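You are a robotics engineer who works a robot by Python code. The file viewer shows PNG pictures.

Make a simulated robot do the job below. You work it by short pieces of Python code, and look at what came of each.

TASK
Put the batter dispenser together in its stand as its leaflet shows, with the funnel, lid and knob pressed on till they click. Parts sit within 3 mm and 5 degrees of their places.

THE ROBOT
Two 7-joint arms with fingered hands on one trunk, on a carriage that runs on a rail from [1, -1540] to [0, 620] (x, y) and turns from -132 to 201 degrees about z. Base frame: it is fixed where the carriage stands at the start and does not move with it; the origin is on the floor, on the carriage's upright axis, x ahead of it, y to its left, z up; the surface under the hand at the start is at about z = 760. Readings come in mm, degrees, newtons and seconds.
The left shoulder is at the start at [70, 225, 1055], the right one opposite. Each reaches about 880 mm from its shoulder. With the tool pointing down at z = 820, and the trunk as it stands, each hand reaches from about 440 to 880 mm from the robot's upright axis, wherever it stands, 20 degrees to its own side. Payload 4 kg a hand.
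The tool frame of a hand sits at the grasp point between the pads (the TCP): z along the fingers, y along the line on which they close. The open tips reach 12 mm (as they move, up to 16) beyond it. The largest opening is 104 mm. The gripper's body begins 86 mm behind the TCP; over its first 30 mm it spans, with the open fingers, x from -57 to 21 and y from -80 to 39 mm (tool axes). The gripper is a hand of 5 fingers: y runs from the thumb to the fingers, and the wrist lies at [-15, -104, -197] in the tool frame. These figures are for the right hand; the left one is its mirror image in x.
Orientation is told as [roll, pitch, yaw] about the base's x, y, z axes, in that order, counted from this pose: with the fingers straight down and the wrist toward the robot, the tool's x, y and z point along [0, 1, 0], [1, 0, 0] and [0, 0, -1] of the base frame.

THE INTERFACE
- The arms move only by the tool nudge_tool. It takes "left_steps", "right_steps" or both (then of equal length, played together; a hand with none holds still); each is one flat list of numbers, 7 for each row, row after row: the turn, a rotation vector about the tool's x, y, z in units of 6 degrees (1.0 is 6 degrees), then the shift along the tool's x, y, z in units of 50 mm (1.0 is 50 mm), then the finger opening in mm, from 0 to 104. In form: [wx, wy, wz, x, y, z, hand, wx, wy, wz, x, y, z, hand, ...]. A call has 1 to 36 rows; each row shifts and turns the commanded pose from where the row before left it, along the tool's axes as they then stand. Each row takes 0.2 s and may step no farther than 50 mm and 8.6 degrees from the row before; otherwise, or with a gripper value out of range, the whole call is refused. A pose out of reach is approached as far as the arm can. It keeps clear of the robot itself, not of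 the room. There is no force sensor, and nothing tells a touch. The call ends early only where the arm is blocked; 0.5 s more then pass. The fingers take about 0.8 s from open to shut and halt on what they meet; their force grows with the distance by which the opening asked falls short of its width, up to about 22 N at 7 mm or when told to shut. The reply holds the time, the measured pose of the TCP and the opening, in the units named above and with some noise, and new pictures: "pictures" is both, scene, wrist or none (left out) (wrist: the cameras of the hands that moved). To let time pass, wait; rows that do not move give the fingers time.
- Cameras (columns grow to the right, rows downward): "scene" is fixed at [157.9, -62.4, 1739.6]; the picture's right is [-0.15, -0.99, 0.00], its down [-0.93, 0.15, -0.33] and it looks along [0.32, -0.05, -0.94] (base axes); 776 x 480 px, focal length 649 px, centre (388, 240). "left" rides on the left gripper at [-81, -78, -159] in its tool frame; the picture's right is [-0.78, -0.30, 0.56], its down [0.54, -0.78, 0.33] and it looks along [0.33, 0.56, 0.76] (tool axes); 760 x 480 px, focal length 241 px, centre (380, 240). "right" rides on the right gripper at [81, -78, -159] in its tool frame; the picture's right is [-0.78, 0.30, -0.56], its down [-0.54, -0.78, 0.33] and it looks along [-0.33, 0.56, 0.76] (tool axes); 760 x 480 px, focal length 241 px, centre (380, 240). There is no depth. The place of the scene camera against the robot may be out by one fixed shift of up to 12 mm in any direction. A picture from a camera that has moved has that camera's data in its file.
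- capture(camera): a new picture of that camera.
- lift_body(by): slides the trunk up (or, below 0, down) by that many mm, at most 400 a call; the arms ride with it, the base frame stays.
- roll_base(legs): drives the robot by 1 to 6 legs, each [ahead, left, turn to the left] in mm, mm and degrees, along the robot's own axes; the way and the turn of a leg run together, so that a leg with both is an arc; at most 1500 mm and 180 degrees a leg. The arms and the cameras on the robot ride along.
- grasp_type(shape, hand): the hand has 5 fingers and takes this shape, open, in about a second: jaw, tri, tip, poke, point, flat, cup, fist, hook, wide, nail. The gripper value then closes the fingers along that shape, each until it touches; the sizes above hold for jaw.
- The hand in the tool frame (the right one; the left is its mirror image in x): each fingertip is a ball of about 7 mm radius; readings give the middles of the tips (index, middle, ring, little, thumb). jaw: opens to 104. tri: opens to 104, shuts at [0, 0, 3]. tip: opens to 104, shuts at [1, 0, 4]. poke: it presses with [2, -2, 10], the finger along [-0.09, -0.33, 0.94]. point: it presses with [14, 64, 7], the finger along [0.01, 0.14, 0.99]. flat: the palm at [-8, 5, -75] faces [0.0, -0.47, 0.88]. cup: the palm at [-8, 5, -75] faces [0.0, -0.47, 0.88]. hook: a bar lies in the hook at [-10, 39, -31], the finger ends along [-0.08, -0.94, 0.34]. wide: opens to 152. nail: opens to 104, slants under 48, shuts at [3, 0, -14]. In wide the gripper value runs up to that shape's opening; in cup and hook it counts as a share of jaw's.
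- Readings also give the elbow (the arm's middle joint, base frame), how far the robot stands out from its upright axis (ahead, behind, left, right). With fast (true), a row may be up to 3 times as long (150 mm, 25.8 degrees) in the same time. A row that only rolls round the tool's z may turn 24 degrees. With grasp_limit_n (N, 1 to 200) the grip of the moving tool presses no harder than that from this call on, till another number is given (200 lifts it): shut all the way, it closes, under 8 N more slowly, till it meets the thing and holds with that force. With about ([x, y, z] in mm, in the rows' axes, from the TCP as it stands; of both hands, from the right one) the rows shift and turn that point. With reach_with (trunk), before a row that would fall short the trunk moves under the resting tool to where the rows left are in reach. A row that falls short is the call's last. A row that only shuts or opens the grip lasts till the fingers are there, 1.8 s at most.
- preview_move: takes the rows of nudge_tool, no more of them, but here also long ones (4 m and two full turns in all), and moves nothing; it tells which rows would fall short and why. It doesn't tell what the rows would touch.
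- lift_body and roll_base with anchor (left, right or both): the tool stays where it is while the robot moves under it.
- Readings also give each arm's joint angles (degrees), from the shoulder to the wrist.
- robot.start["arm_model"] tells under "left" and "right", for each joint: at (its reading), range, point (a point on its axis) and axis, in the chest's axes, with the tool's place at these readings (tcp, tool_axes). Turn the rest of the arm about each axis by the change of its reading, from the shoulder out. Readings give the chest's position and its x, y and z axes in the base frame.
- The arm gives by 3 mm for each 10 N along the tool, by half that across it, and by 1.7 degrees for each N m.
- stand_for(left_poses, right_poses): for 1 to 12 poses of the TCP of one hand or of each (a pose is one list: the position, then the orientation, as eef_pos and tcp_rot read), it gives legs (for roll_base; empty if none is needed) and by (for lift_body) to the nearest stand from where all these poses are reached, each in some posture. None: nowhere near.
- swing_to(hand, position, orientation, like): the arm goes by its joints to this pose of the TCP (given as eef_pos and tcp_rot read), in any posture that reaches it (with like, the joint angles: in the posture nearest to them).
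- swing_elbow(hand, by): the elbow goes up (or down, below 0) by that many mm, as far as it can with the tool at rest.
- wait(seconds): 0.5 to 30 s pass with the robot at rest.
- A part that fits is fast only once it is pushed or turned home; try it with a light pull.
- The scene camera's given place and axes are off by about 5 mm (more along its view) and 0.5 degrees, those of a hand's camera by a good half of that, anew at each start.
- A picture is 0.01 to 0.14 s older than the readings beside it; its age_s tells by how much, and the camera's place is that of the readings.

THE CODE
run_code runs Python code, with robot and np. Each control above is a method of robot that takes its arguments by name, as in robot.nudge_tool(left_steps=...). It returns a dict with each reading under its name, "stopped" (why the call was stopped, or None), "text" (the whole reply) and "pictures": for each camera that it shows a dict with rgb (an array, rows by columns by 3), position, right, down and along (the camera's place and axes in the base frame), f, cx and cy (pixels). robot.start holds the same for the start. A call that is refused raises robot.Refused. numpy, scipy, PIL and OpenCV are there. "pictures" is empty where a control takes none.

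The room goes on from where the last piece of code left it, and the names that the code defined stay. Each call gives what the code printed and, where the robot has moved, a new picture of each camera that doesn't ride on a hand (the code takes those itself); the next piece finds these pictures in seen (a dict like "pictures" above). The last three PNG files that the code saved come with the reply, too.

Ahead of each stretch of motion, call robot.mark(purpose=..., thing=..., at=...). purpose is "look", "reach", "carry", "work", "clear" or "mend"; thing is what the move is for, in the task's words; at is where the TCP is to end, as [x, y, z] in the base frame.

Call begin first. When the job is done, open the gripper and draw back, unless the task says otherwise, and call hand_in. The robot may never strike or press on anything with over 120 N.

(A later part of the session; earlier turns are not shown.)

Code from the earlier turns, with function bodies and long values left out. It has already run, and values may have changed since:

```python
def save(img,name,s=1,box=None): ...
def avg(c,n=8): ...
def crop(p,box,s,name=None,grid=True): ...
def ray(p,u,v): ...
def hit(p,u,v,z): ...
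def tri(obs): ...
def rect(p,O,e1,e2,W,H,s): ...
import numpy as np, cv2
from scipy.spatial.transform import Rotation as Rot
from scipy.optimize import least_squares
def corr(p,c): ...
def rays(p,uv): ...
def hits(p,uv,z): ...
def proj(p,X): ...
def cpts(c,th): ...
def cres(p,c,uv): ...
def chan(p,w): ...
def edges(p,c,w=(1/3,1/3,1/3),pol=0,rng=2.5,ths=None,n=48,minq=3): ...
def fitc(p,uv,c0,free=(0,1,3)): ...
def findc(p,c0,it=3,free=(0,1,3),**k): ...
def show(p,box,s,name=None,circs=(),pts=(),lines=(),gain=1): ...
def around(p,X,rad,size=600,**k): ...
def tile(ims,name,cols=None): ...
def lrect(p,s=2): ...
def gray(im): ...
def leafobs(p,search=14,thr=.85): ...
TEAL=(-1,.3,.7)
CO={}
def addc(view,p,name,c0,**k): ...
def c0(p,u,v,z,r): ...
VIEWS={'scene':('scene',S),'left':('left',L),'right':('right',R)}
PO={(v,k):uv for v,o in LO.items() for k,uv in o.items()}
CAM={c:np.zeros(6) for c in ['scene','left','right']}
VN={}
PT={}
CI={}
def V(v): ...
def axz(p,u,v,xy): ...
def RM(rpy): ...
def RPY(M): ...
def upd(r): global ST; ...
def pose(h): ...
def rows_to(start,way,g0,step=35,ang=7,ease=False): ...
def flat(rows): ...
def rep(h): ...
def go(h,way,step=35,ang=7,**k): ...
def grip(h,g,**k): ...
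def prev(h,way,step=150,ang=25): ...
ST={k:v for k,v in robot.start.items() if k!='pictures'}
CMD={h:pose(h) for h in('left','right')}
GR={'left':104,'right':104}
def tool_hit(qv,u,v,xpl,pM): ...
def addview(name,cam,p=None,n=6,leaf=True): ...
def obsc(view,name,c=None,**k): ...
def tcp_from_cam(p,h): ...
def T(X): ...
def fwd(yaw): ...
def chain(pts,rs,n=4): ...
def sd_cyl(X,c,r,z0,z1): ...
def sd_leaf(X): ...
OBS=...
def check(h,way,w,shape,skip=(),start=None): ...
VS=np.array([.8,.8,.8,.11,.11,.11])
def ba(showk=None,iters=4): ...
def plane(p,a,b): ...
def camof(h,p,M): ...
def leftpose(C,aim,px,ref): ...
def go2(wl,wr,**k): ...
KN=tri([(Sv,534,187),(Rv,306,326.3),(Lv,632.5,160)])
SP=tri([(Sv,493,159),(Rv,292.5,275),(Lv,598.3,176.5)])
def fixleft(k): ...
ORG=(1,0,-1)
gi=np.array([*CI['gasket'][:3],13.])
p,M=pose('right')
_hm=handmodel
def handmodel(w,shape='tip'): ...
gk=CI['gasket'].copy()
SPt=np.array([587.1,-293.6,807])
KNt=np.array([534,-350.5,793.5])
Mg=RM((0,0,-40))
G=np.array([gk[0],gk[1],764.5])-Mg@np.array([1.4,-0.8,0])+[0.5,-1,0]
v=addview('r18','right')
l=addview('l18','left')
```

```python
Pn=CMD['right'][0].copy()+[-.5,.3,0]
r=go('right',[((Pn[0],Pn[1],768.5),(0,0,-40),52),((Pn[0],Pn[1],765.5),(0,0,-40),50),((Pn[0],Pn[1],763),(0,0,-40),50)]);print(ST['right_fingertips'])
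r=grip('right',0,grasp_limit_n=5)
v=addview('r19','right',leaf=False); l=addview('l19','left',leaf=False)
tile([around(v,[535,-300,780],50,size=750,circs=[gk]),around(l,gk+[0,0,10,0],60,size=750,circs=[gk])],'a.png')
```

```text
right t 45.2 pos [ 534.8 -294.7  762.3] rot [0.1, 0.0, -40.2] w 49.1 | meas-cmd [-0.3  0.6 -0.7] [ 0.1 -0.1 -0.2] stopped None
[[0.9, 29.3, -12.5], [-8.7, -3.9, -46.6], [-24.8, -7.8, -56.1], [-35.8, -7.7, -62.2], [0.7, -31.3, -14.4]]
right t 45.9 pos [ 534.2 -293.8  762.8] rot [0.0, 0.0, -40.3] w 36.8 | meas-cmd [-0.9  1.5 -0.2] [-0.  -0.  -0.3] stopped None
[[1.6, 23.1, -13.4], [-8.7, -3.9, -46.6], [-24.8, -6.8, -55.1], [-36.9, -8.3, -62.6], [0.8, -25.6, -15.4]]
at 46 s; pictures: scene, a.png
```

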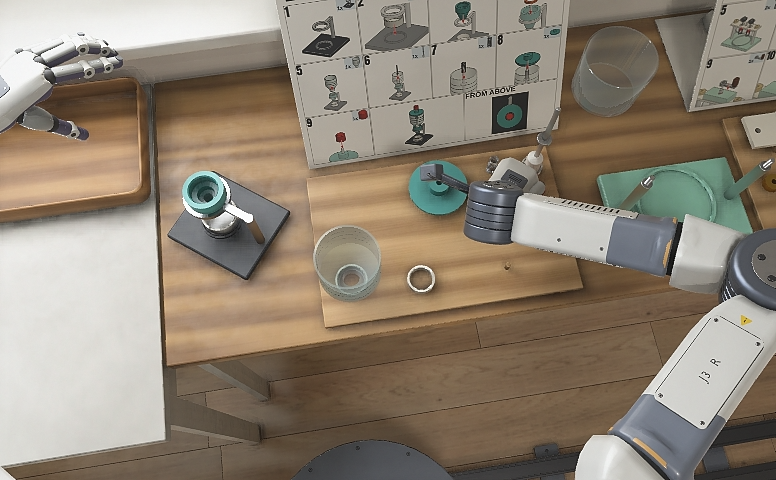

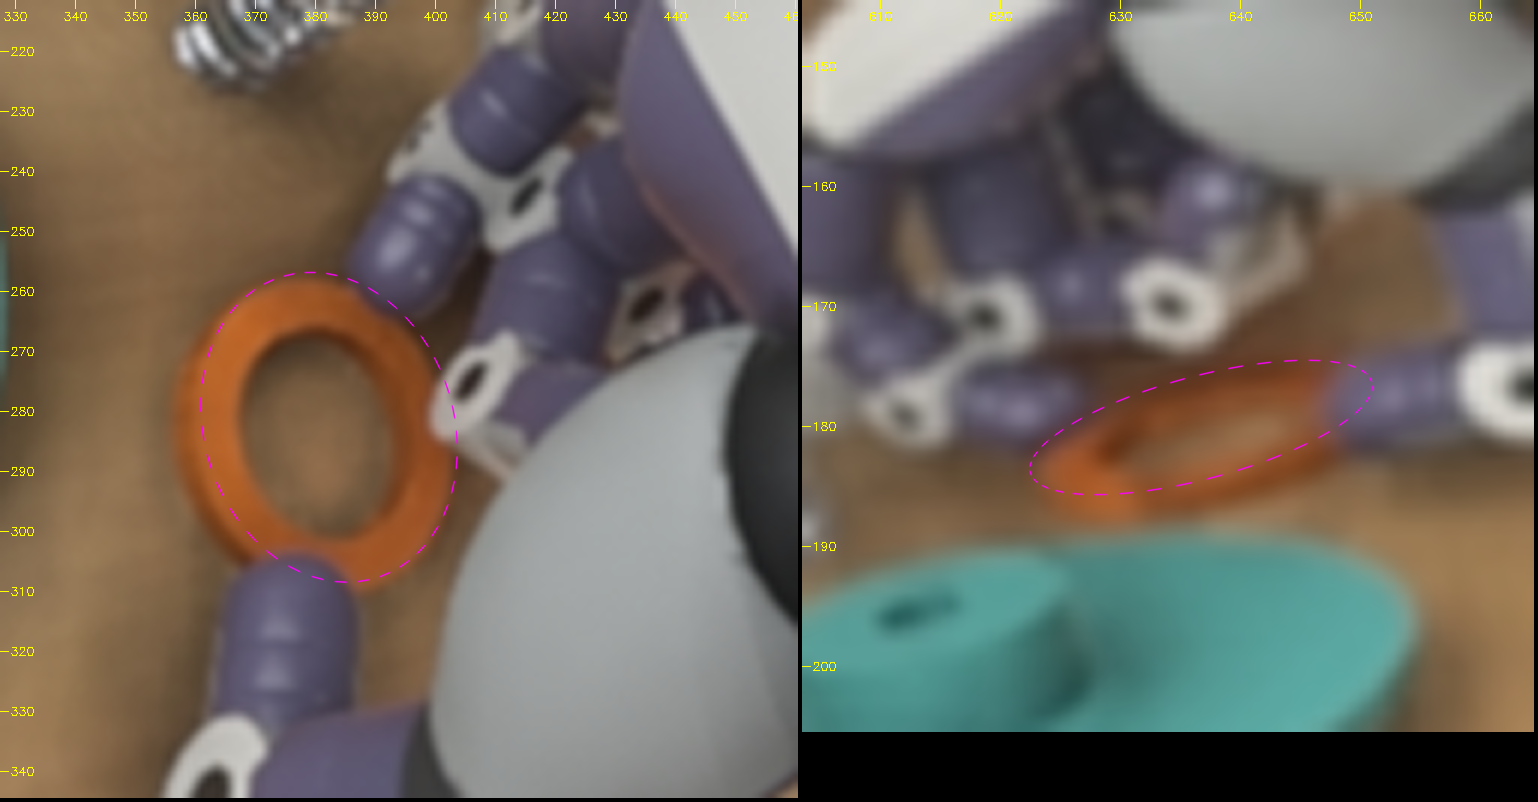

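```python
robot.mark(purpose='carry',thing='gasket',at=[568,142,884])
Pn=CMD['right'][0].copy()
r=go('right',[(Pn+[0,0,8],(0,0,-40),None,4),(Pn+[0,0,32],(0,0,-40),None,8)]);print(ST['right_fingertips'])
v=addview('r20','right',leaf=True); l=addview('l20','left',leaf=True)
tile([around(v,[535,-295,800],55,size=750,circs=[gk+[0,0,32,0]]),around(l,gk+[0,0,20,0],60,size=750,circs=[gk+[0,0,32,0]])],'a.png')
```

```text
right t 47.4 pos [ 535.  -295.2  794.1] rot [0.0, 0.0, -40.2] w 31.6 | meas-cmd [-0.1  0.1 -0.9] [-0.  -0.  -0.2] stopped None
[[1.6, 23.1, -13.4], [-8.6, -2.8, -57.4], [-24.6, -5.8, -63.7], [-37.2, -6.8, -69.2], [2.1, -25.0, -14.5]]
r20 leaf 7
l20 leaf 35
at 47 s; pictures: scene, a.png
```

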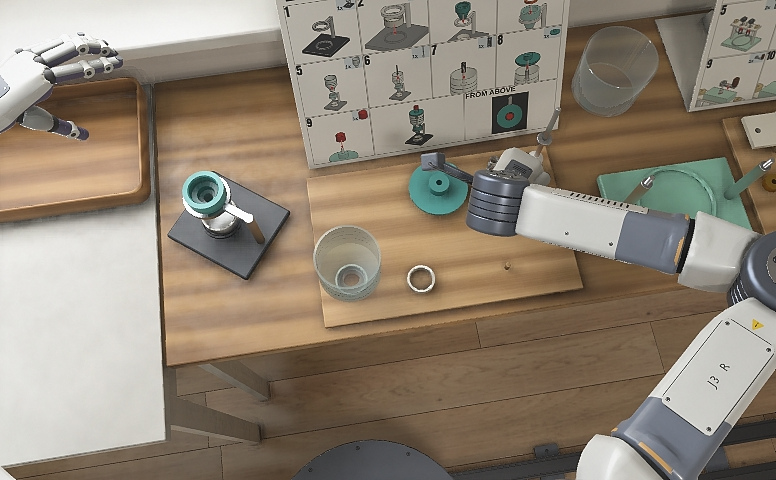

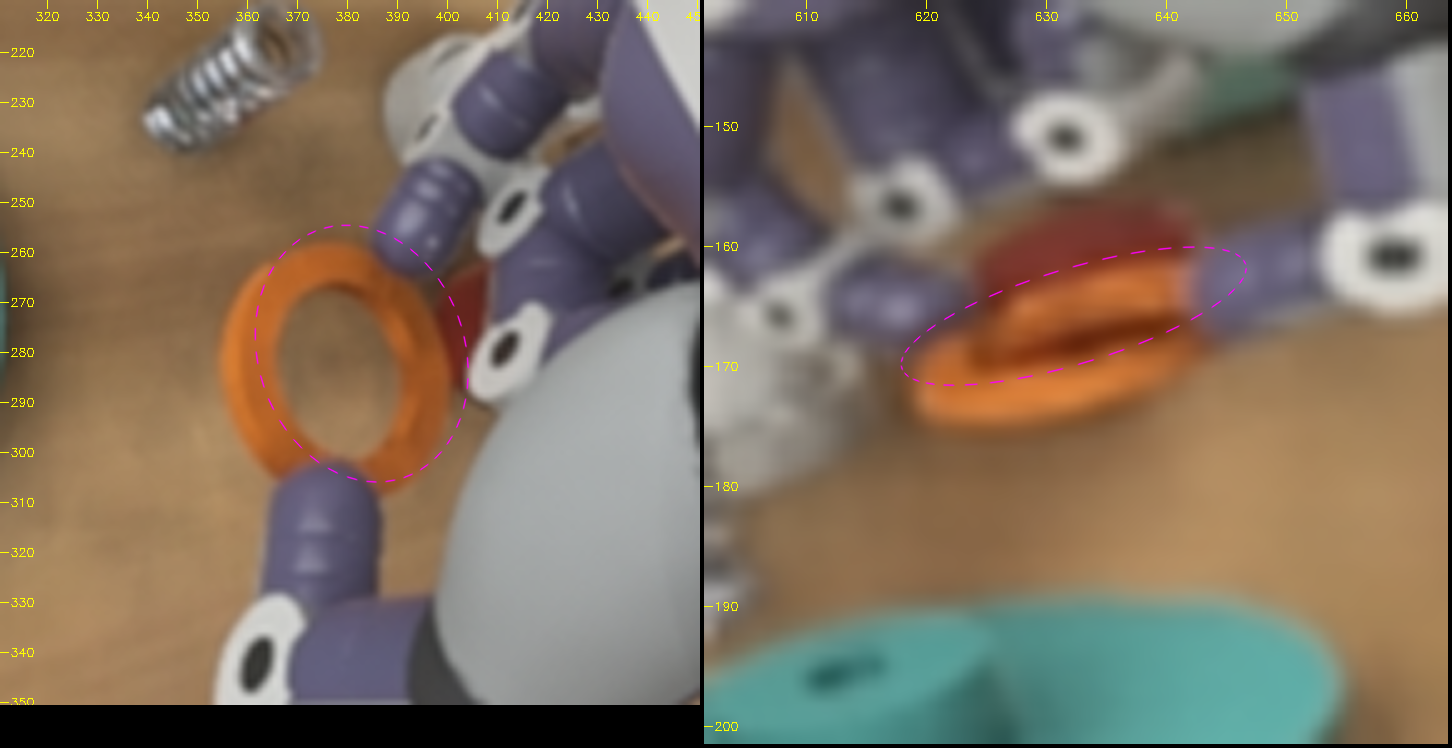

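```python
def tilted(p,c,tl):
    """view in a frame turned about c so that the tilted circle is level"""
    Rm=Rot.from_rotvec(np.radians([tl[0],tl[1],0])).as_matrix(); q=dict(p); c=np.array(c[:3])
    q['position']=c+Rm.T@(p['position']-c)
    for k in('right','down','along'): q[k]=Rm.T@p[k]
    return q
def fit_tilt(obs,x0,prior=None):
    """obs: (view, dz, r, uv); x = centre(3), tilt(2)"""
    def f(x):
        o=[cres(tilted(p,x[:3],x[3:]),[x[0],x[1],x[2]+dz,r_],uv)*min(1,np.sqrt(12/len(uv))) for p,dz,r_,uv in obs if len(uv)]
        if prior is not None: o.append((x-x0)/np.array(prior)*.3)
        return np.concatenate(o)
    r=least_squares(f,np.array(x0,float),loss='soft_l1',f_scale=.3); return r.x,np.sqrt(np.mean(r.fun**2))
def track(specs,x0,its=(3,2,1.3),prior=None):
    x=np.array(x0,float)
    for rng in its:
        obs=[(p,dz,r_,edges(tilted(p,x[:3],x[3:]),[x[0],x[1],x[2]+dz,r_],rng=rng,**k)) for p,dz,r_,k in specs]
        x,e=fit_tilt(obs,x,prior)
    print('fit',x.round(1),round(e,2),[len(o[3]) for o in obs]); return x,obs
def drawfit(p,x,obs,rad,size=750,extra=(),gain=1):
    q=tilted(p,x[:3],x[3:])
    return around(q,x,rad,size=size,gain=gain,circs=[[x[0],x[1],x[2]+dz,r_] for dz,r_ in set([(o[1],o[2]) for o in obs]+list(extra))],pts=[o[3] for o in obs if o[0] is p and len(o[3])])
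v,l=V('r20'),V('l20')
def gspec(v,yaw): 
    return [(v,0,13.1,dict(w=ORG,pol=1,ths=yaw+np.arange(20,190,8))),(v,-4,13.1,dict(w=ORG,pol=1,ths=yaw+np.arange(250,330,8))),(v,-4,19.5,dict(w=ORG,pol=-1,ths=yaw+np.arange(70,150,6))),(v,0,19.5,dict(w=ORG,pol=-1,ths=yaw+np.r_[np.arange(215,290,8),np.arange(20,45,6)]))]
x,obs=track(gspec(v,-40)+[(l,-4,19.5,dict(w=ORG,pol=-1,ths=np.arange(40,130,8)))],[536,-293,803,-6,6],prior=[10,10,10,20,20])
tile([drawfit(v,x,obs,35),drawfit(l,x,obs,45)],'a.png')
p,M=pose('right');print(M.T@(x[:3]-p),M.T@np.array([x[3],x[4],0]))
```

```text
fit [ 533.5 -290.5  803.5    1.3    0.3] 0.14 [21, 10, 14, 14, 11]
[ 2.66664239 -4.15520607 -9.42897407] [1.05988428 0.82480205 0.        ]
at 47 s; pictures: a.png
```

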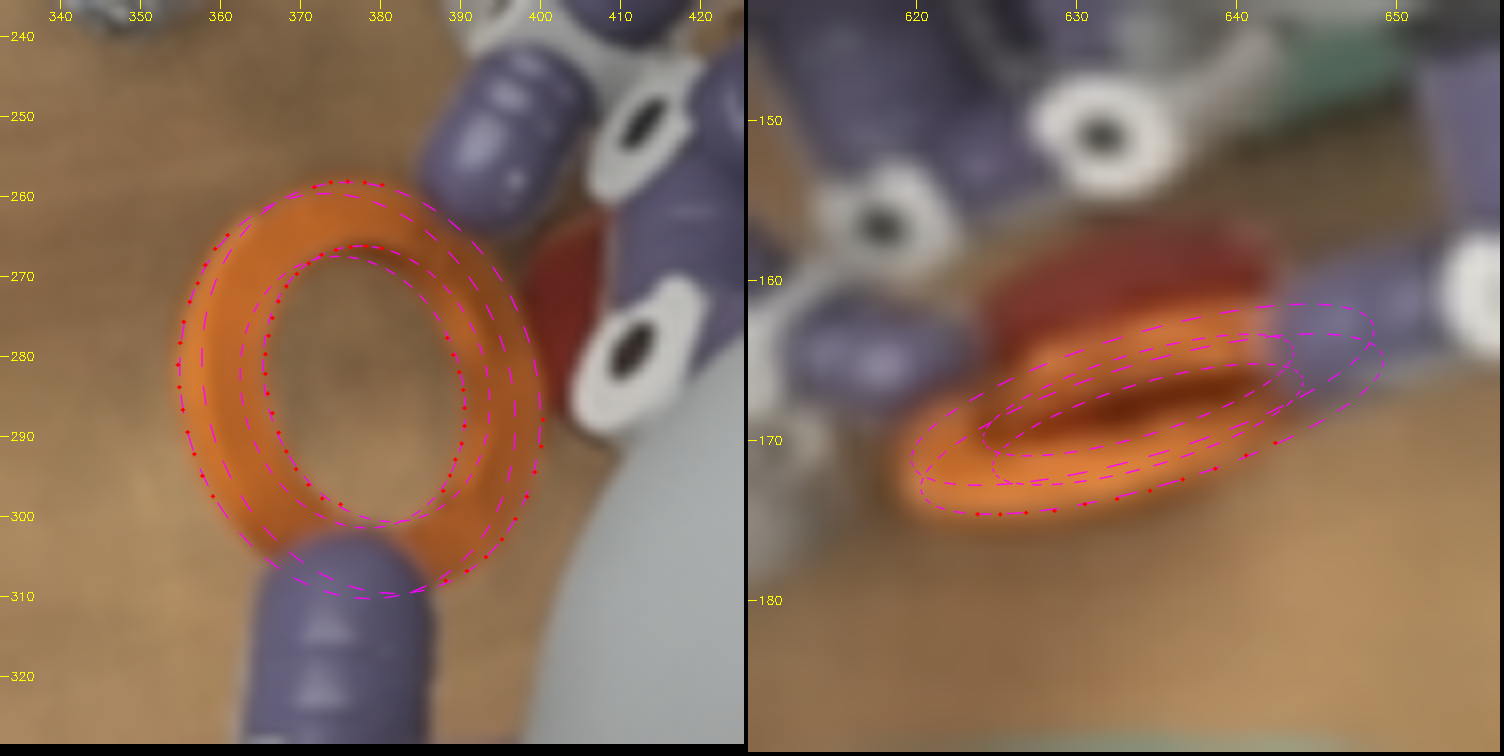

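```python
NS=CI['nozS'].copy(); Mt=RM((0,0,30)); off=Mt@np.array([2.3,-3.3,0])
Pn=CMD['right'][0].copy(); Pt=np.array([NS[0],NS[1],897])-off+[0,-1.3,0]
wr=[(Pn+[-2,6,36],(0,0,-40),None,14),((538,-230,885),(0,0,-30),None,26),((552,-40,930),(0,0,2),None,32),((566,105,925),(0,0,26),None,30),(Pt+[0,-4,12],(0,0,30),None,18),(Pt,(0,0,30),None,7)]
check('right',wr,38,'nail',skip=['table'])
r=go('right',wr); print(ST['right_fingertips'])
avg('right',2)
v=addview('r21','right'); l=addview('l21','left')
tile([around(v,[*NS[:2],895],45,size=750,circs=[NS]),around(l,[*NS[:2],895],45,size=750,circs=[NS])],'a.png')
```

```text
[ 533. -289.  831.] {'rod': (20, (2, 41, -27)), 'spring': (19, (1, 38, -19)), 'knob': (26, (1, 29, -15))}
[ 538 -230  885] {'rod': (22, (3, 48, -42))}
[552 -40 930] {}
[566 105 925] {}
[572. 137. 909.] {'nozS': (24, (1, -24, -12))}
[572. 141. 897.] {'nozS': (12, (1, -24, -12))}
right t 52.6 pos [570.5 142.6 895.8] rot [0.0, 0.0, 29.7] w 31.6 | meas-cmd [-1.6  1.9 -1.2] [-0.  -0.  -0.3] stopped None
[[1.6, 23.1, -13.4], [-8.6, -2.8, -57.4], [-25.2, -5.1, -64.0], [-37.2, -6.8, -69.2], [2.1, -25.0, -14.5]]
r21 leaf 3
l21 leaf 18
at 53 s; pictures: scene, a.png
```

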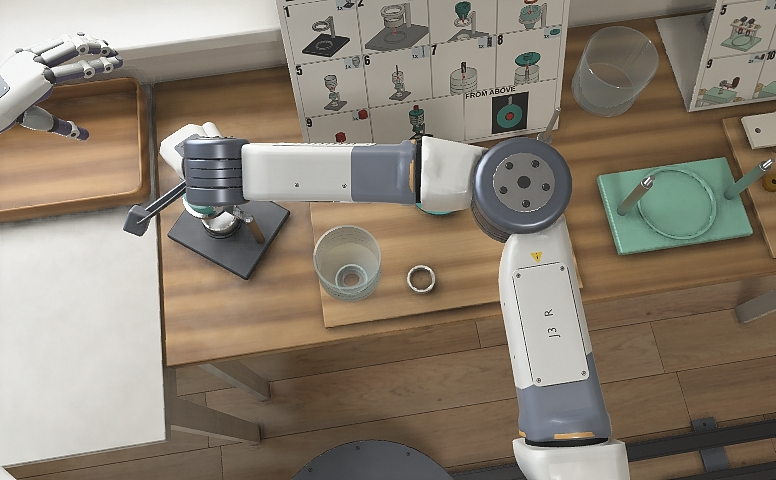

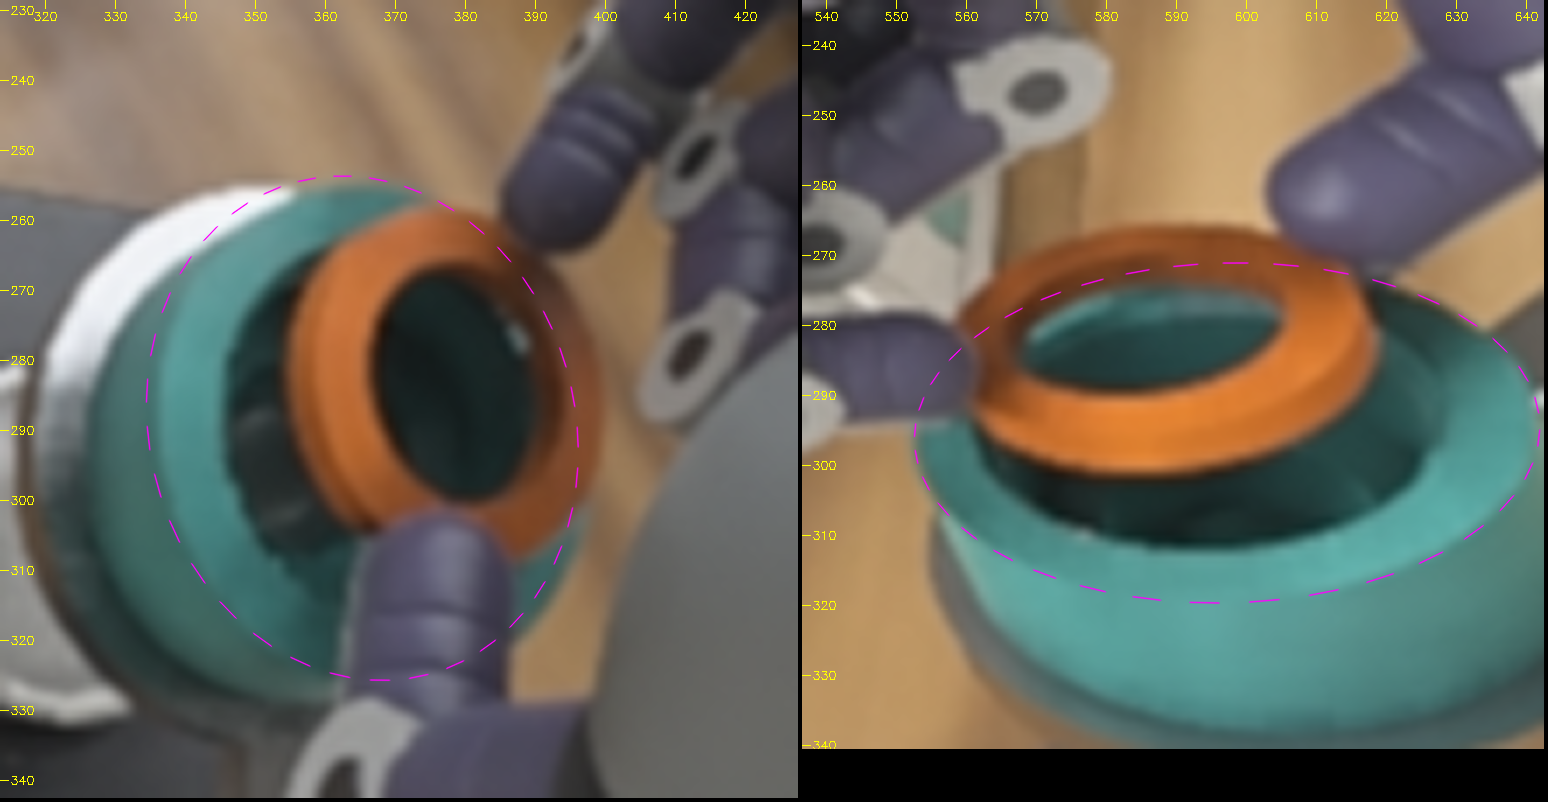

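```python
fixleft('l21'); obsc('l21','ring',pol=0,rng=2,ths=np.r_[np.arange(50,200,6)],free=(0,1))
obsc('l21','nozS',w=TEAL,pol=-1,rng=2,ths=np.r_[np.arange(-165,-135,5),np.arange(10,35,5)],free=(0,1))
ni=np.array([*NS[:3],21.3])
obsc('l21','nozSi',ni,pol=1,rng=2,ths=np.arange(50,170,6)); obsc('l16','nozSi',ni,pol=1,rng=2,ths=np.arange(50,170,6)); obsc('r16','nozSi',ni,pol=1,rng=2,ths=np.arange(90,230,6))
obsc('r21','nozSi',pol=1,rng=3,ths=np.arange(90,200,6),free=(0,1)); obsc('r21','ring',pol=0,rng=3,ths=np.arange(80,130,5),free=(0,1)); obsc('r21','cup9',pol=2,rng=3,ths=np.arange(120,230,6),free=(0,1))
ba(['nozS','nozSi','ring']); NS=CI['nozS'].copy()
v,l=V('r21'),V('l21')
lsp=[(l,-4,19.5,dict(w=ORG,pol=-1,ths=np.arange(60,170,6))),(l,0,19.5,dict(w=ORG,pol=-1,ths=np.arange(250,350,6))),(l,0,13.1,dict(w=ORG,pol=1,ths=np.arange(50,170,8)))]
x,obs=track(gspec(v,30)+lsp,[568,142.5,905,0,0],prior=[10,10,10,20,20])
tile([drawfit(v,x,obs,35),drawfit(l,x,obs,35)],'a.png'); print(NS[:3]-x[:3])
```

```text
l21 cup9 [568.  142.3 796.6  26.6] 25 0.33
l21 ring [568.4 142.1 868.3  34.2] 18 0.2
l21 nozS [567.8 143.1 889.2  28.9] 11 0.12
l21 nozSi [567.9 142.8 889.2  20.8] 20 0.18
l16 nozSi [567.6 143.6 889.2  20.5] 20 0.15
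r16 nozSi [567.2 143.1 889.2  20.7] 22 0.28
r21 nozSi [568.1 141.3 889.2  20.8] 19 0.32
r21 ring [568.3 141.3 868.3  34.2] 10 0.09
r21 cup9 [569.3 141.1 796.6  26.6] 17 0.37
rms 0.217 {'scene': [-4.27, 2.0, 9.8, 0.29, 0.03, 0.18], 'left': [0.89, -0.62, 2.35, -0.2, 0.15, 0.29], 'right': [-0.4, 0.31, 0.46, 0.07, -0.05, -0.14]}
  {'l20': [0.25, 0.23, 0.14, -0.0, 0.02, -0.03], 'r21': [-0.35, -0.36, -0.24, 0.0, -0.25, -0.04], 'l21': [0.48, 0.35, -0.18, 0.03, -0.03, 0.02]}
nozS [568.3 142.  889.   28.8] [0.5 0.5 0.6 0.1]
nozSi [568.  142.5 888.6  21. ] [0.5 0.5 0.6 0.2]
ring [568.  142.5 868.4  34.2] [0.4 0.4 0.5 0.1]
fit [569.3 143.4 904.3   1.3   0.9] 0.55 [19, 10, 14, 14, 19, 17, 15]
[ -1.0034773   -1.34473071 -15.39171331]
at 53 s; pictures: a.png
```

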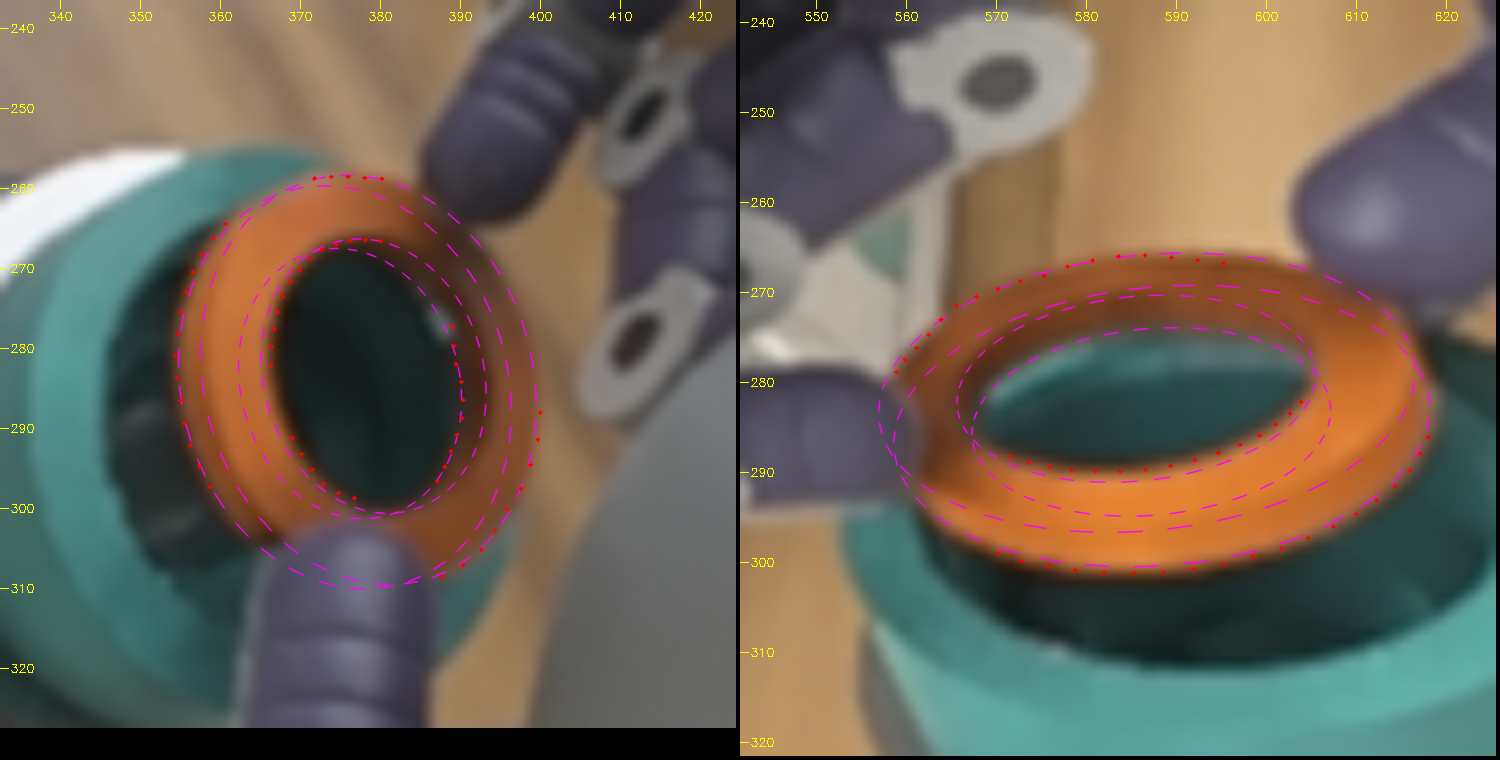

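```python
Pn=CMD['right'][0].copy()+[-1.1,-1.1,0]
r=go('right',[(Pn+[0,0,-5],(0,0,30),None),(Pn+[0,0,-11],(0,0,30),None,3)])
avg('right',2)
v=addview('r22','right'); l=addview('l22','left')
def gs2(v,l,yaw,t=5):
    return [(v,0,13.1,dict(w=ORG,pol=1,ths=yaw+np.arange(20,190,8))),(v,-t,13.1,dict(w=ORG,pol=1,ths=yaw+np.arange(250,330,8))),(v,-t,19.5,dict(w=ORG,pol=-1,ths=yaw+np.arange(70,150,6))),(v,0,19.5,dict(w=ORG,pol=-1,ths=yaw+np.r_[np.arange(215,290,8),np.arange(20,45,6)])),
     (l,-t,19.5,dict(w=ORG,pol=-1,ths=np.arange(60,170,6))),(l,0,19.5,dict(w=ORG,pol=-1,ths=np.arange(250,350,6))),(l,0,13.1,dict(w=ORG,pol=1,ths=np.arange(50,170,8)))]
def localfix(k,specs,lf=True):
    """refine one view's pose against the fixed map"""
    for rng in(3,1.5):
        q=V(k); ob=[(CI[n_],edges(q,CI[n_],rng=rng,**kw)) for n_,kw in specs]; ob=[o for o in ob if len(o[1])>=4]
        pk=[kk for vv,kk in PO if vv==k and kk in PT]; X=np.array([PT[kk] for kk in pk]); U=np.array([PO[k,kk] for kk in pk])
        cam,p=VIEWS[k]
        def f(x):
            q=corr(corr(p,x),CAM[cam]); o=[x/VS*.3]+[cres(q,c,uv)*min(1,np.sqrt(12/len(uv))) for c,uv in ob]
            if len(pk): o.append((proj(q,X)-U).ravel()*.6)
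            return np.concatenate(o)
        r=least_squares(f,VN[k],loss='soft_l1',f_scale=.3); VN[k]=r.x
    print(k,VN[k].round(2),np.sqrt(np.mean(r.fun**2)).round(2),[len(o[1]) for o in ob]); return V(k)
LSP=[('cup9',dict(pol=2,ths=np.arange(20,200,6))),('ring',dict(pol=0,ths=np.arange(50,200,6)))]
RSP=[('cup9',dict(pol=2,ths=np.arange(120,230,6))),('ring',dict(pol=0,ths=np.arange(80,130,5)))]
l=localfix('l22',LSP+[('nozSi',dict(pol=1,ths=np.arange(90,170,6)))]); v=localfix('r22',RSP+[('nozS',dict(w=TEAL,pol=-1,ths=np.arange(55,85,5)))])
x,obs=track(gs2(v,l,30),[568,142.5,894,0,0],prior=[10,10,10,20,20])
tile([around(v,[*NS[:2],890],40,size=750,circs=[NS,CI['nozSi']]),around(l,[*NS[:2],890],38,size=750,circs=[NS,CI['nozSi']])],'a.png'); print(CI['nozSi'][:3]-x[:3])
```

```text
right t 53.7 pos [570.7 141.3 885.5] rot [0.0, 0.0, 29.7] w 31.3 | meas-cmd [-0.3  1.7 -0.5] [-0.  -0.  -0.3] stopped None
r22 leaf 2
l22 leaf 21
l22 [ 0.24  0.83  0.33  0.04  0.03 -0.05] 0.21 [30, 18, 14]
r22 [ 0.67  0.76 -0.3   0.01 -0.08 -0.03] 0.28 [19, 10, 6]
fit [568.8 141.8 893.5   2.1   1.4] 0.39 [22, 10, 14, 14, 19, 17, 15]
[-0.80259791  0.66160434 -4.98519725]
at 54 s; pictures: scene, a.png
```

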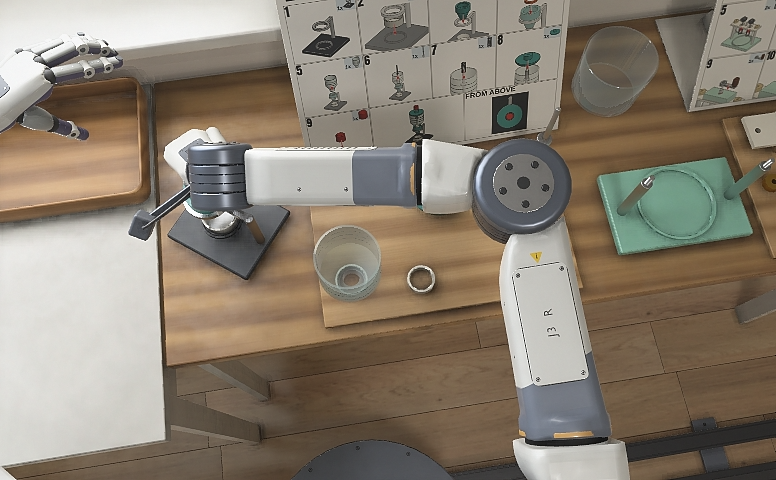

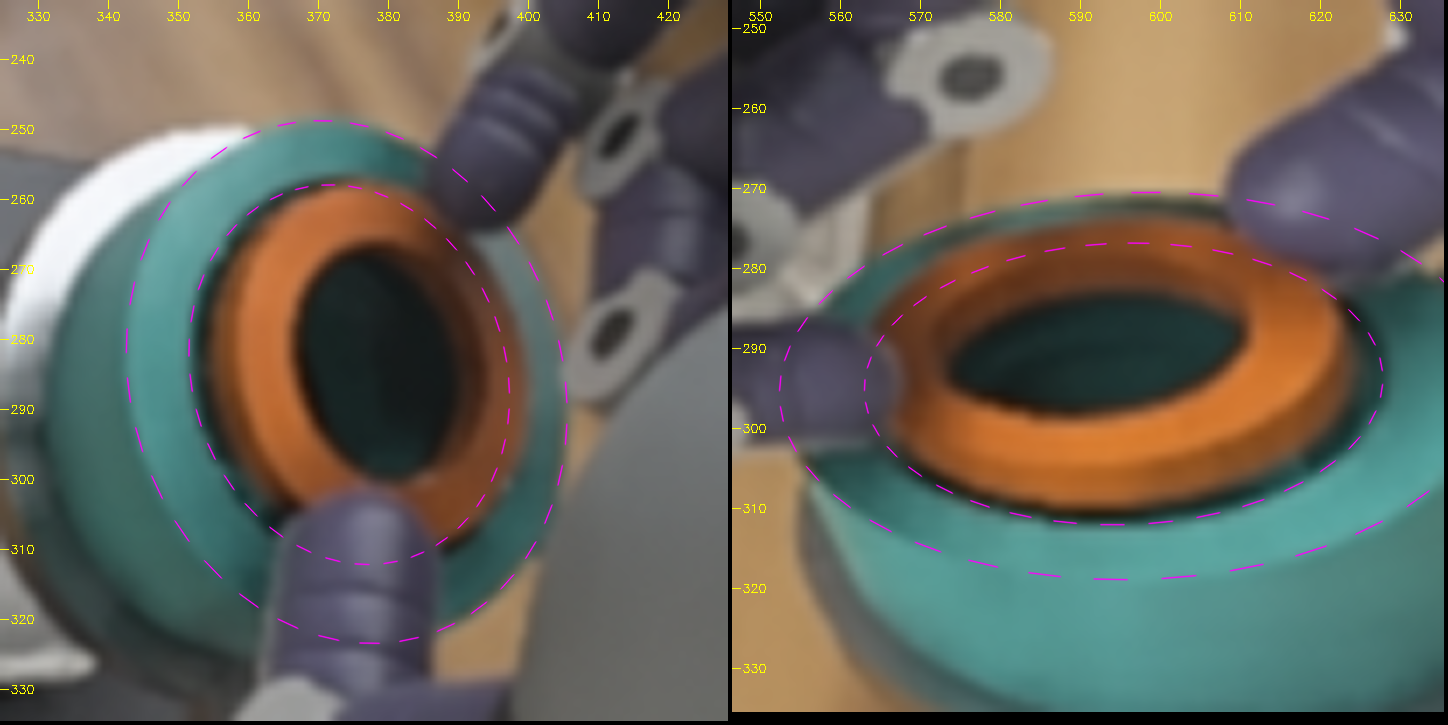

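```python
Pn=CMD['right'][0].copy()+[-0.7,0.5,-2.2]
r=go('right',[(Pn,(0,0,30),None)])
robot.mark(purpose='clear',thing='gasket',at=[570,140,905])
r=grip('right',47)
avg('right',2)
v=addview('r23','right'); l=addview('l23','left')
tile([around(v,[*NS[:2],885],40,size=750,gain=1.4),around(l,[*NS[:2],885],38,size=750,gain=1.4)],'a.png')
```

```text
right t 54.3 pos [570.1 141.8 882.6] rot [0.0, 0.0, 29.7] w 31.3 | meas-cmd [-0.2  1.7 -1.2] [-0.  -0.  -0.3] stopped None
right t 55.6 pos [570.  141.8 882.7] rot [0.1, 0.0, 29.7] w 47.4 | meas-cmd [-0.3  1.7 -1.1] [ 0.1  0.  -0.3] stopped None
[[0.7, 30.7, -14.2], [-9.2, -4.6, -47.8], [-24.9, -6.4, -57.7], [-35.7, -7.8, -61.5], [1.1, -31.1, -14.0]]
r23 leaf 2
l23 leaf 21
at 56 s; pictures: scene, a.png
```

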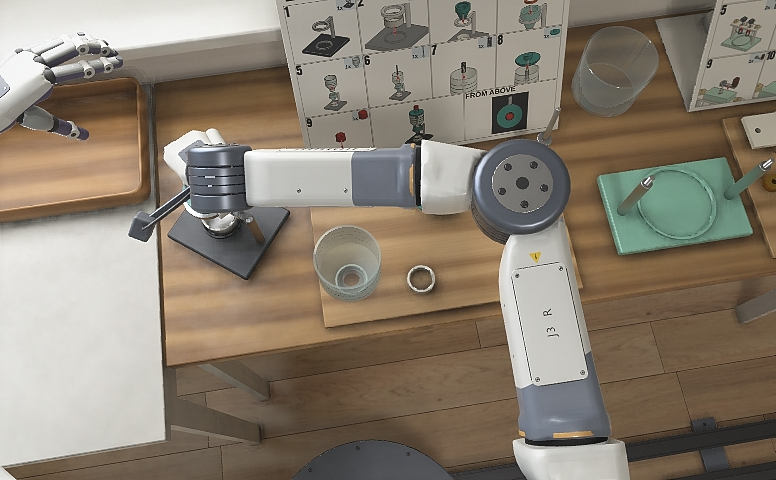

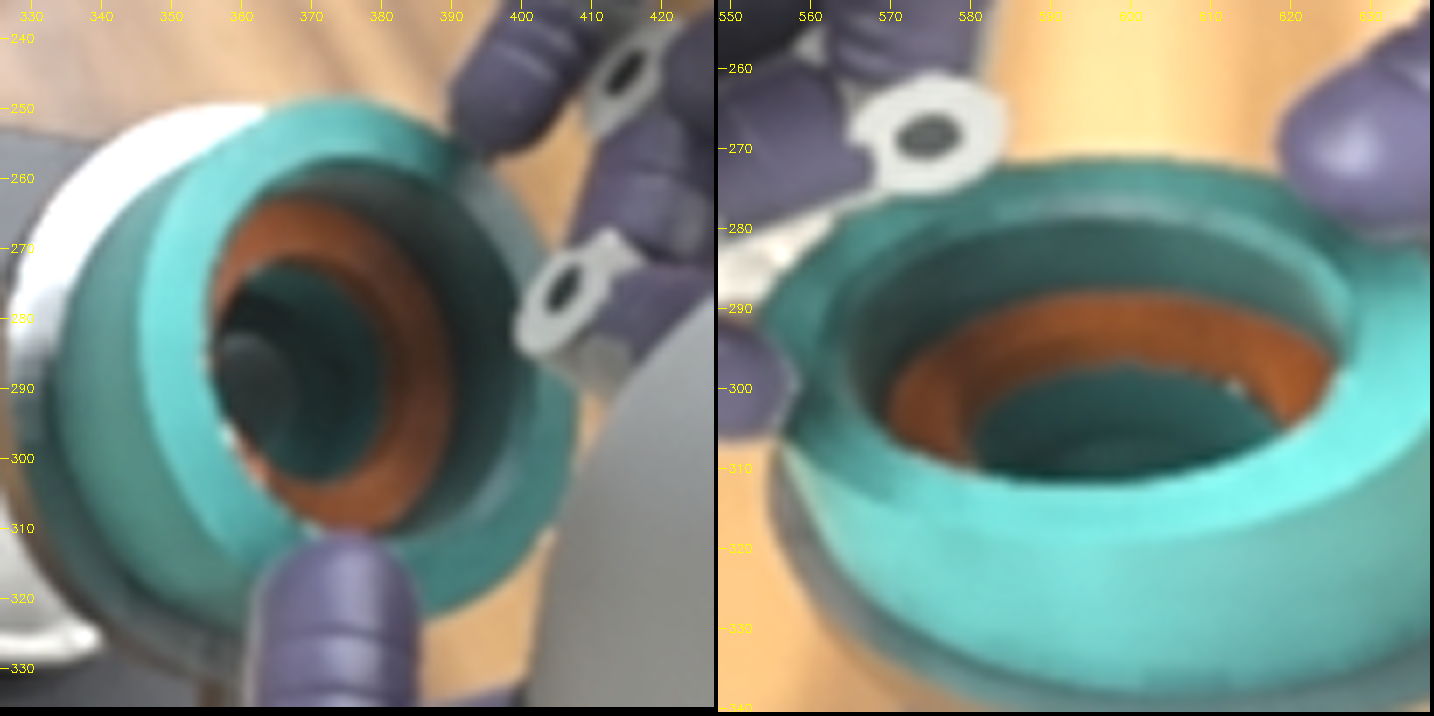

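```python
l=localfix('l23',LSP+[('nozSi',dict(pol=1,ths=np.arange(50,170,6)))]); v=localfix('r23',RSP+[('nozS',dict(w=TEAL,pol=-1,ths=np.arange(55,85,5))),('nozSi',dict(pol=1,ths=np.arange(90,190,6)))])
sp=[(v,0,19.3,dict(w=ORG,pol=-1,ths=np.arange(-100,90,8))),(v,-5,13.1,dict(w=ORG,pol=1,ths=np.arange(-70,40,8))),(l,0,19.3,dict(w=ORG,pol=-1,ths=np.arange(210,370,8))),(l,-5,13.1,dict(w=ORG,pol=1,ths=np.arange(240,350,8)))]
x,obs=track(sp,[568,142.5,877,0,0],prior=[10,10,10,20,20]); GZ=x[2]
zs=GZ-5
tile([drawfit(v,x,obs,32,gain=1.4),drawfit(l,x,obs,32,gain=1.4),around(V('r16'),[*NS[:2],882],32,size=750,gain=2.2,circs=[[*NS[:2],zs,20],[*NS[:2],zs,13]]),around(V('l16'),[*NS[:2],882],32,size=750,gain=2.2,circs=[[*NS[:2],zs,20],[*NS[:2],zs,13]])],'a.png',2)
```

```text
l23 [ 0.63  0.79  0.23  0.06 -0.01 -0.03] 0.21 [30, 20, 20]
r23 [ 0.54  1.23 -0.09  0.08  0.01 -0.02] 0.33 [19, 10, 6, 16]
fit [568.2 142.1 876.9   1.3   1.2] 0.16 [23, 14, 20, 14]
at 56 s; pictures: a.png
```

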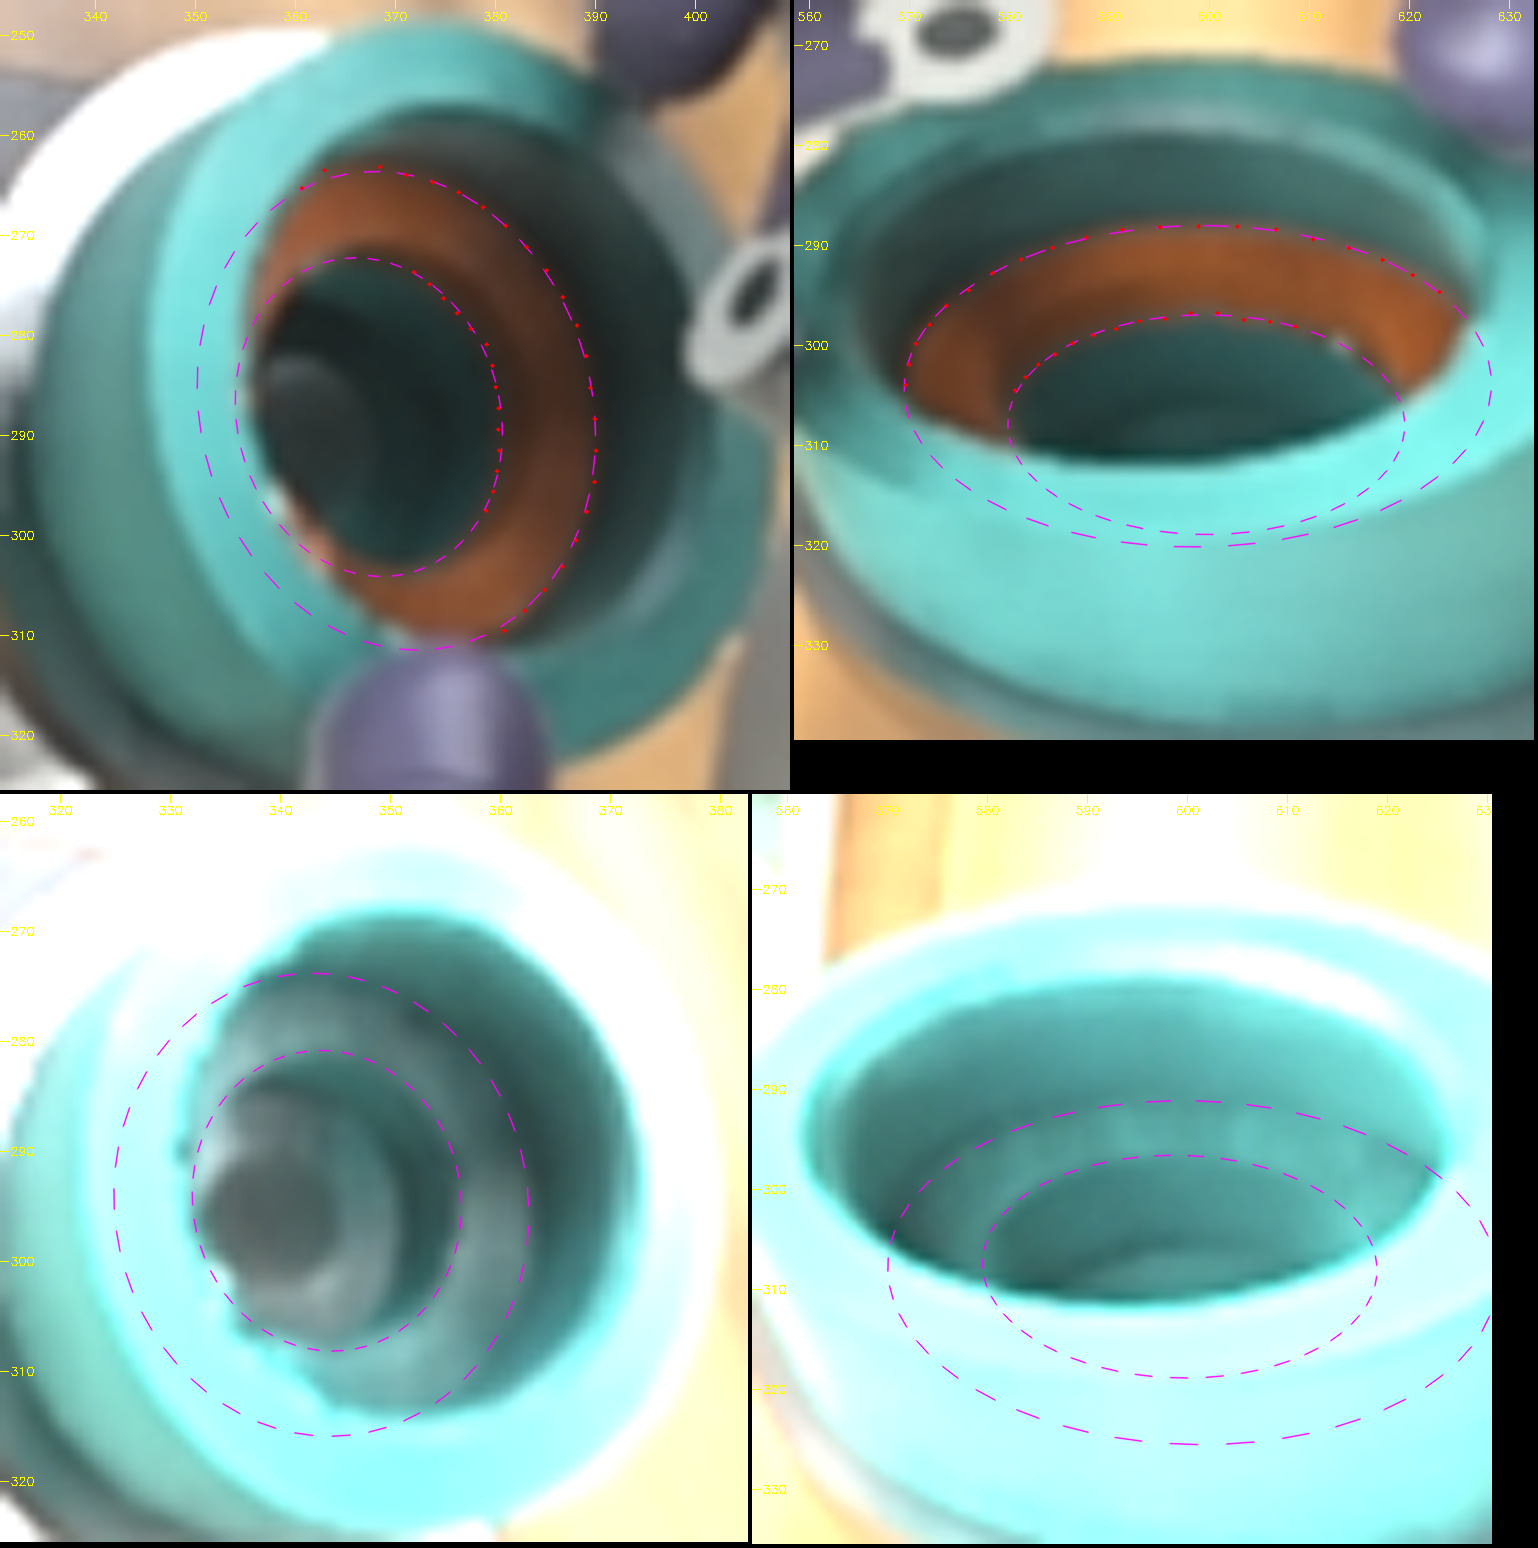

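```python
Pn=CMD['right'][0].copy()
r=go('right',[(Pn+[0,0,8],(0,0,30),48),(Pn+[-10,-14,44],(0,0,30),52,20)])
fu=CI['fun'].copy(); print(fu)
robot.mark(purpose='reach',thing='funnel',at=[435,-45,883])
r=upd(robot.grasp_type(shape='tri',hand='right')); GR['right']=104; print(ST['right_fingertips'],ST['right_width'])
wr=[((fu[0]+18,fu[1]+24,936),(0,0,26),104,32),((fu[0]+1,fu[1]-1,916),(0,0,25),104,14)]
check('right',wr,104,'tri')
r=go('right',wr); print(ST['right_fingertips'],ST['right_joint angles'])
avg('right',2)
v=addview('r24','right'); l=addview('l24','left'); s=addview('s24','scene',leaf=False)
p,M=pose('right'); tips=p+np.array(ST['right_fingertips'])@M.T
tile([around(v,fu,75,size=750,circs=[fu],pts=[proj(v,tips)]),around(s,fu,75,size=750,circs=[fu],pts=[proj(s,tips)])],'a.png')
```

```text
right t 56.8 pos [560.  127.9 927.8] rot [0.0, -0.1, 29.7] w 51.5 | meas-cmd [-0.3  1.8  0. ] [ 0.  -0.1 -0.3] stopped None
[435.84122726 -45.45812874 893.72066072  44.5521928 ]
[[8.4, 58.7, 2.9], [-9.0, 57.0, 3.9], [-25.4, -6.6, -56.5], [-35.7, -7.8, -61.5], [1.2, -59.0, 1.8]] 95.8
[454. -21. 936.] {'funnel': (27, (0, -59, 3)), 'nozS': (28, (0, 59, 4))}
[437. -46. 916.] {'funnel': (13, (0, -59, 3))}
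right t 60.0 pos [436.1 -45.5 915.3] rot [0.2, -0.2, 25.1] w 103.4 | meas-cmd [-0.7  1.  -0.7] [ 0.3 -0.1  0.1] stopped None
[[8.1, 57.2, 3.1], [-8.7, 59.4, 4.7], [-25.4, -6.6, -56.5], [-35.7, -7.8, -61.5], [-0.1, -59.7, 1.7]] [105.4, 39.2, -94.0, 131.4, -112.6, 72.9, -107.1]
r24 leaf 20
l24 leaf 34
at 60 s; pictures: scene, a.png
```

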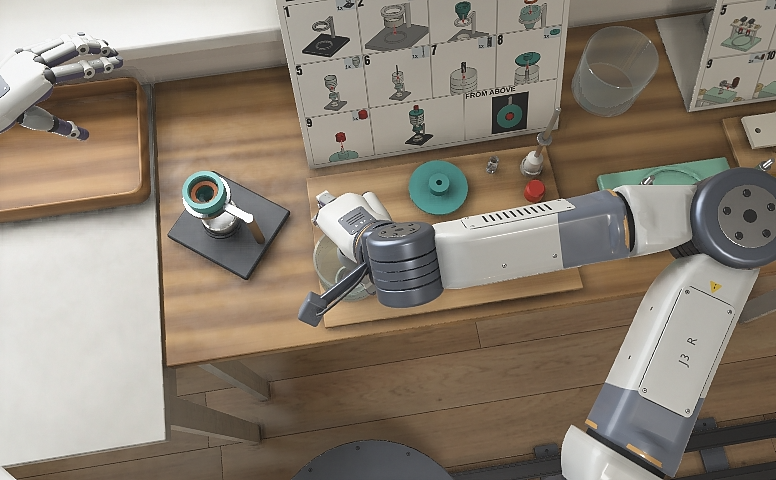

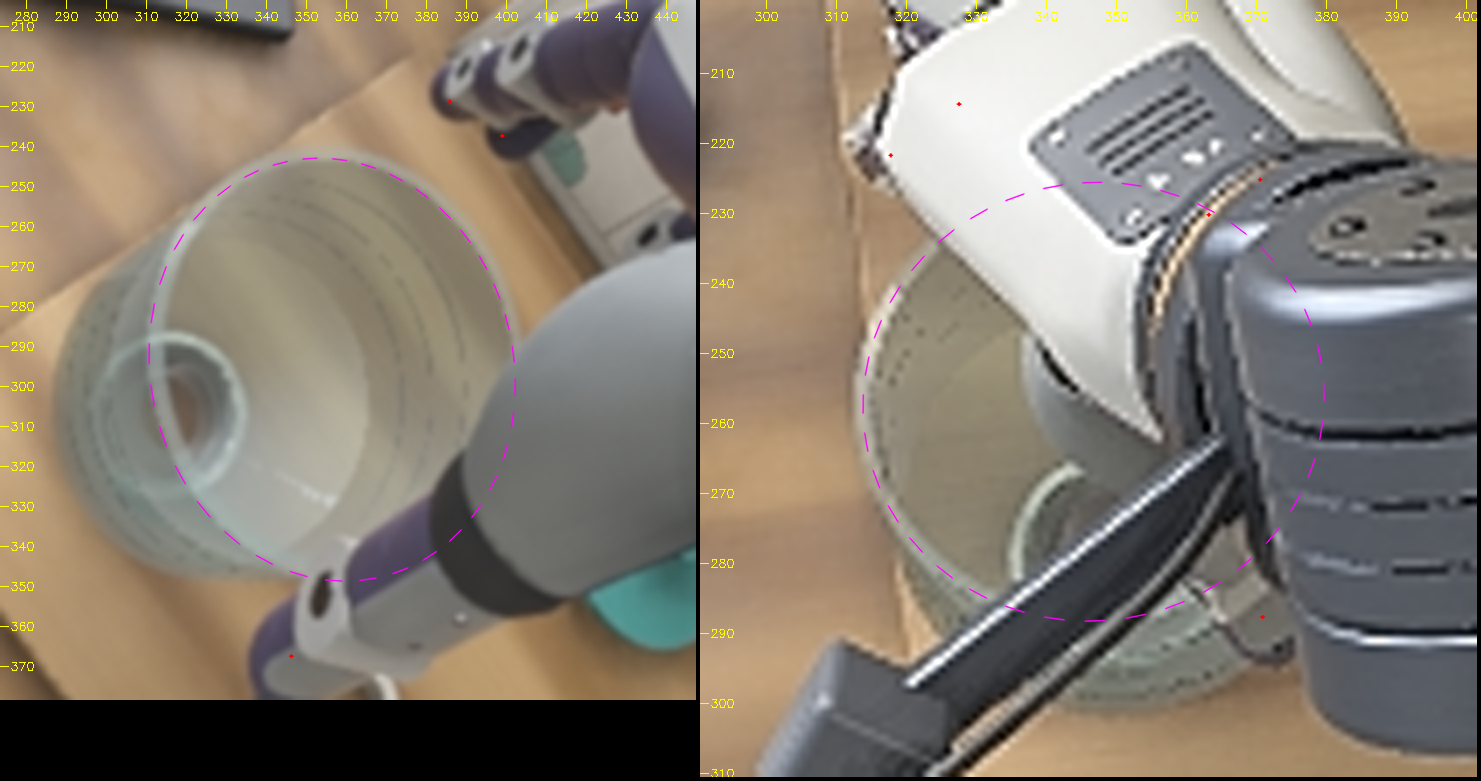

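```python
Pn=CMD['right'][0].copy()+[-.7,-.3,0]
r=go('right',[((Pn[0],Pn[1],897),(0,0,25),104,10),((Pn[0],Pn[1],883),(0,0,25),104,5)]);print(ST['right_fingertips'])
v0=addview('r25','right',leaf=False)
r=grip('right',70,grasp_limit_n=200)
v=addview('r26','right',leaf=False); s=addview('s26','scene',leaf=False)
tile([around(x,fu,70,size=520,circs=[fu]) for x in (v0,v,s)],'a.png')
```

```text
right t 61.4 pos [435.8 -45.6 883.1] rot [0.2, -0.2, 25.1] w 103.5 | meas-cmd [-0.3  1.2  0.1] [ 0.3 -0.1  0.1] stopped None
[[7.9, 58.6, 3.9], [-8.7, 59.4, 4.7], [-25.4, -6.6, -56.5], [-35.7, -7.8, -61.5], [-0.1, -59.7, 1.7]]
right t 62.6 pos [435.5 -45.9 883.6] rot [0.2, -0.1, 25.2] w 89.5 | meas-cmd [-0.6  0.9  0.6] [ 0.2 -0.   0.2] stopped None
[[7.5, 53.8, 4.5], [-8.8, 51.5, 4.2], [-24.4, -6.4, -59.8], [-35.6, -6.9, -65.5], [0.1, -49.0, 3.8]]
at 63 s; pictures: scene, a.png
```

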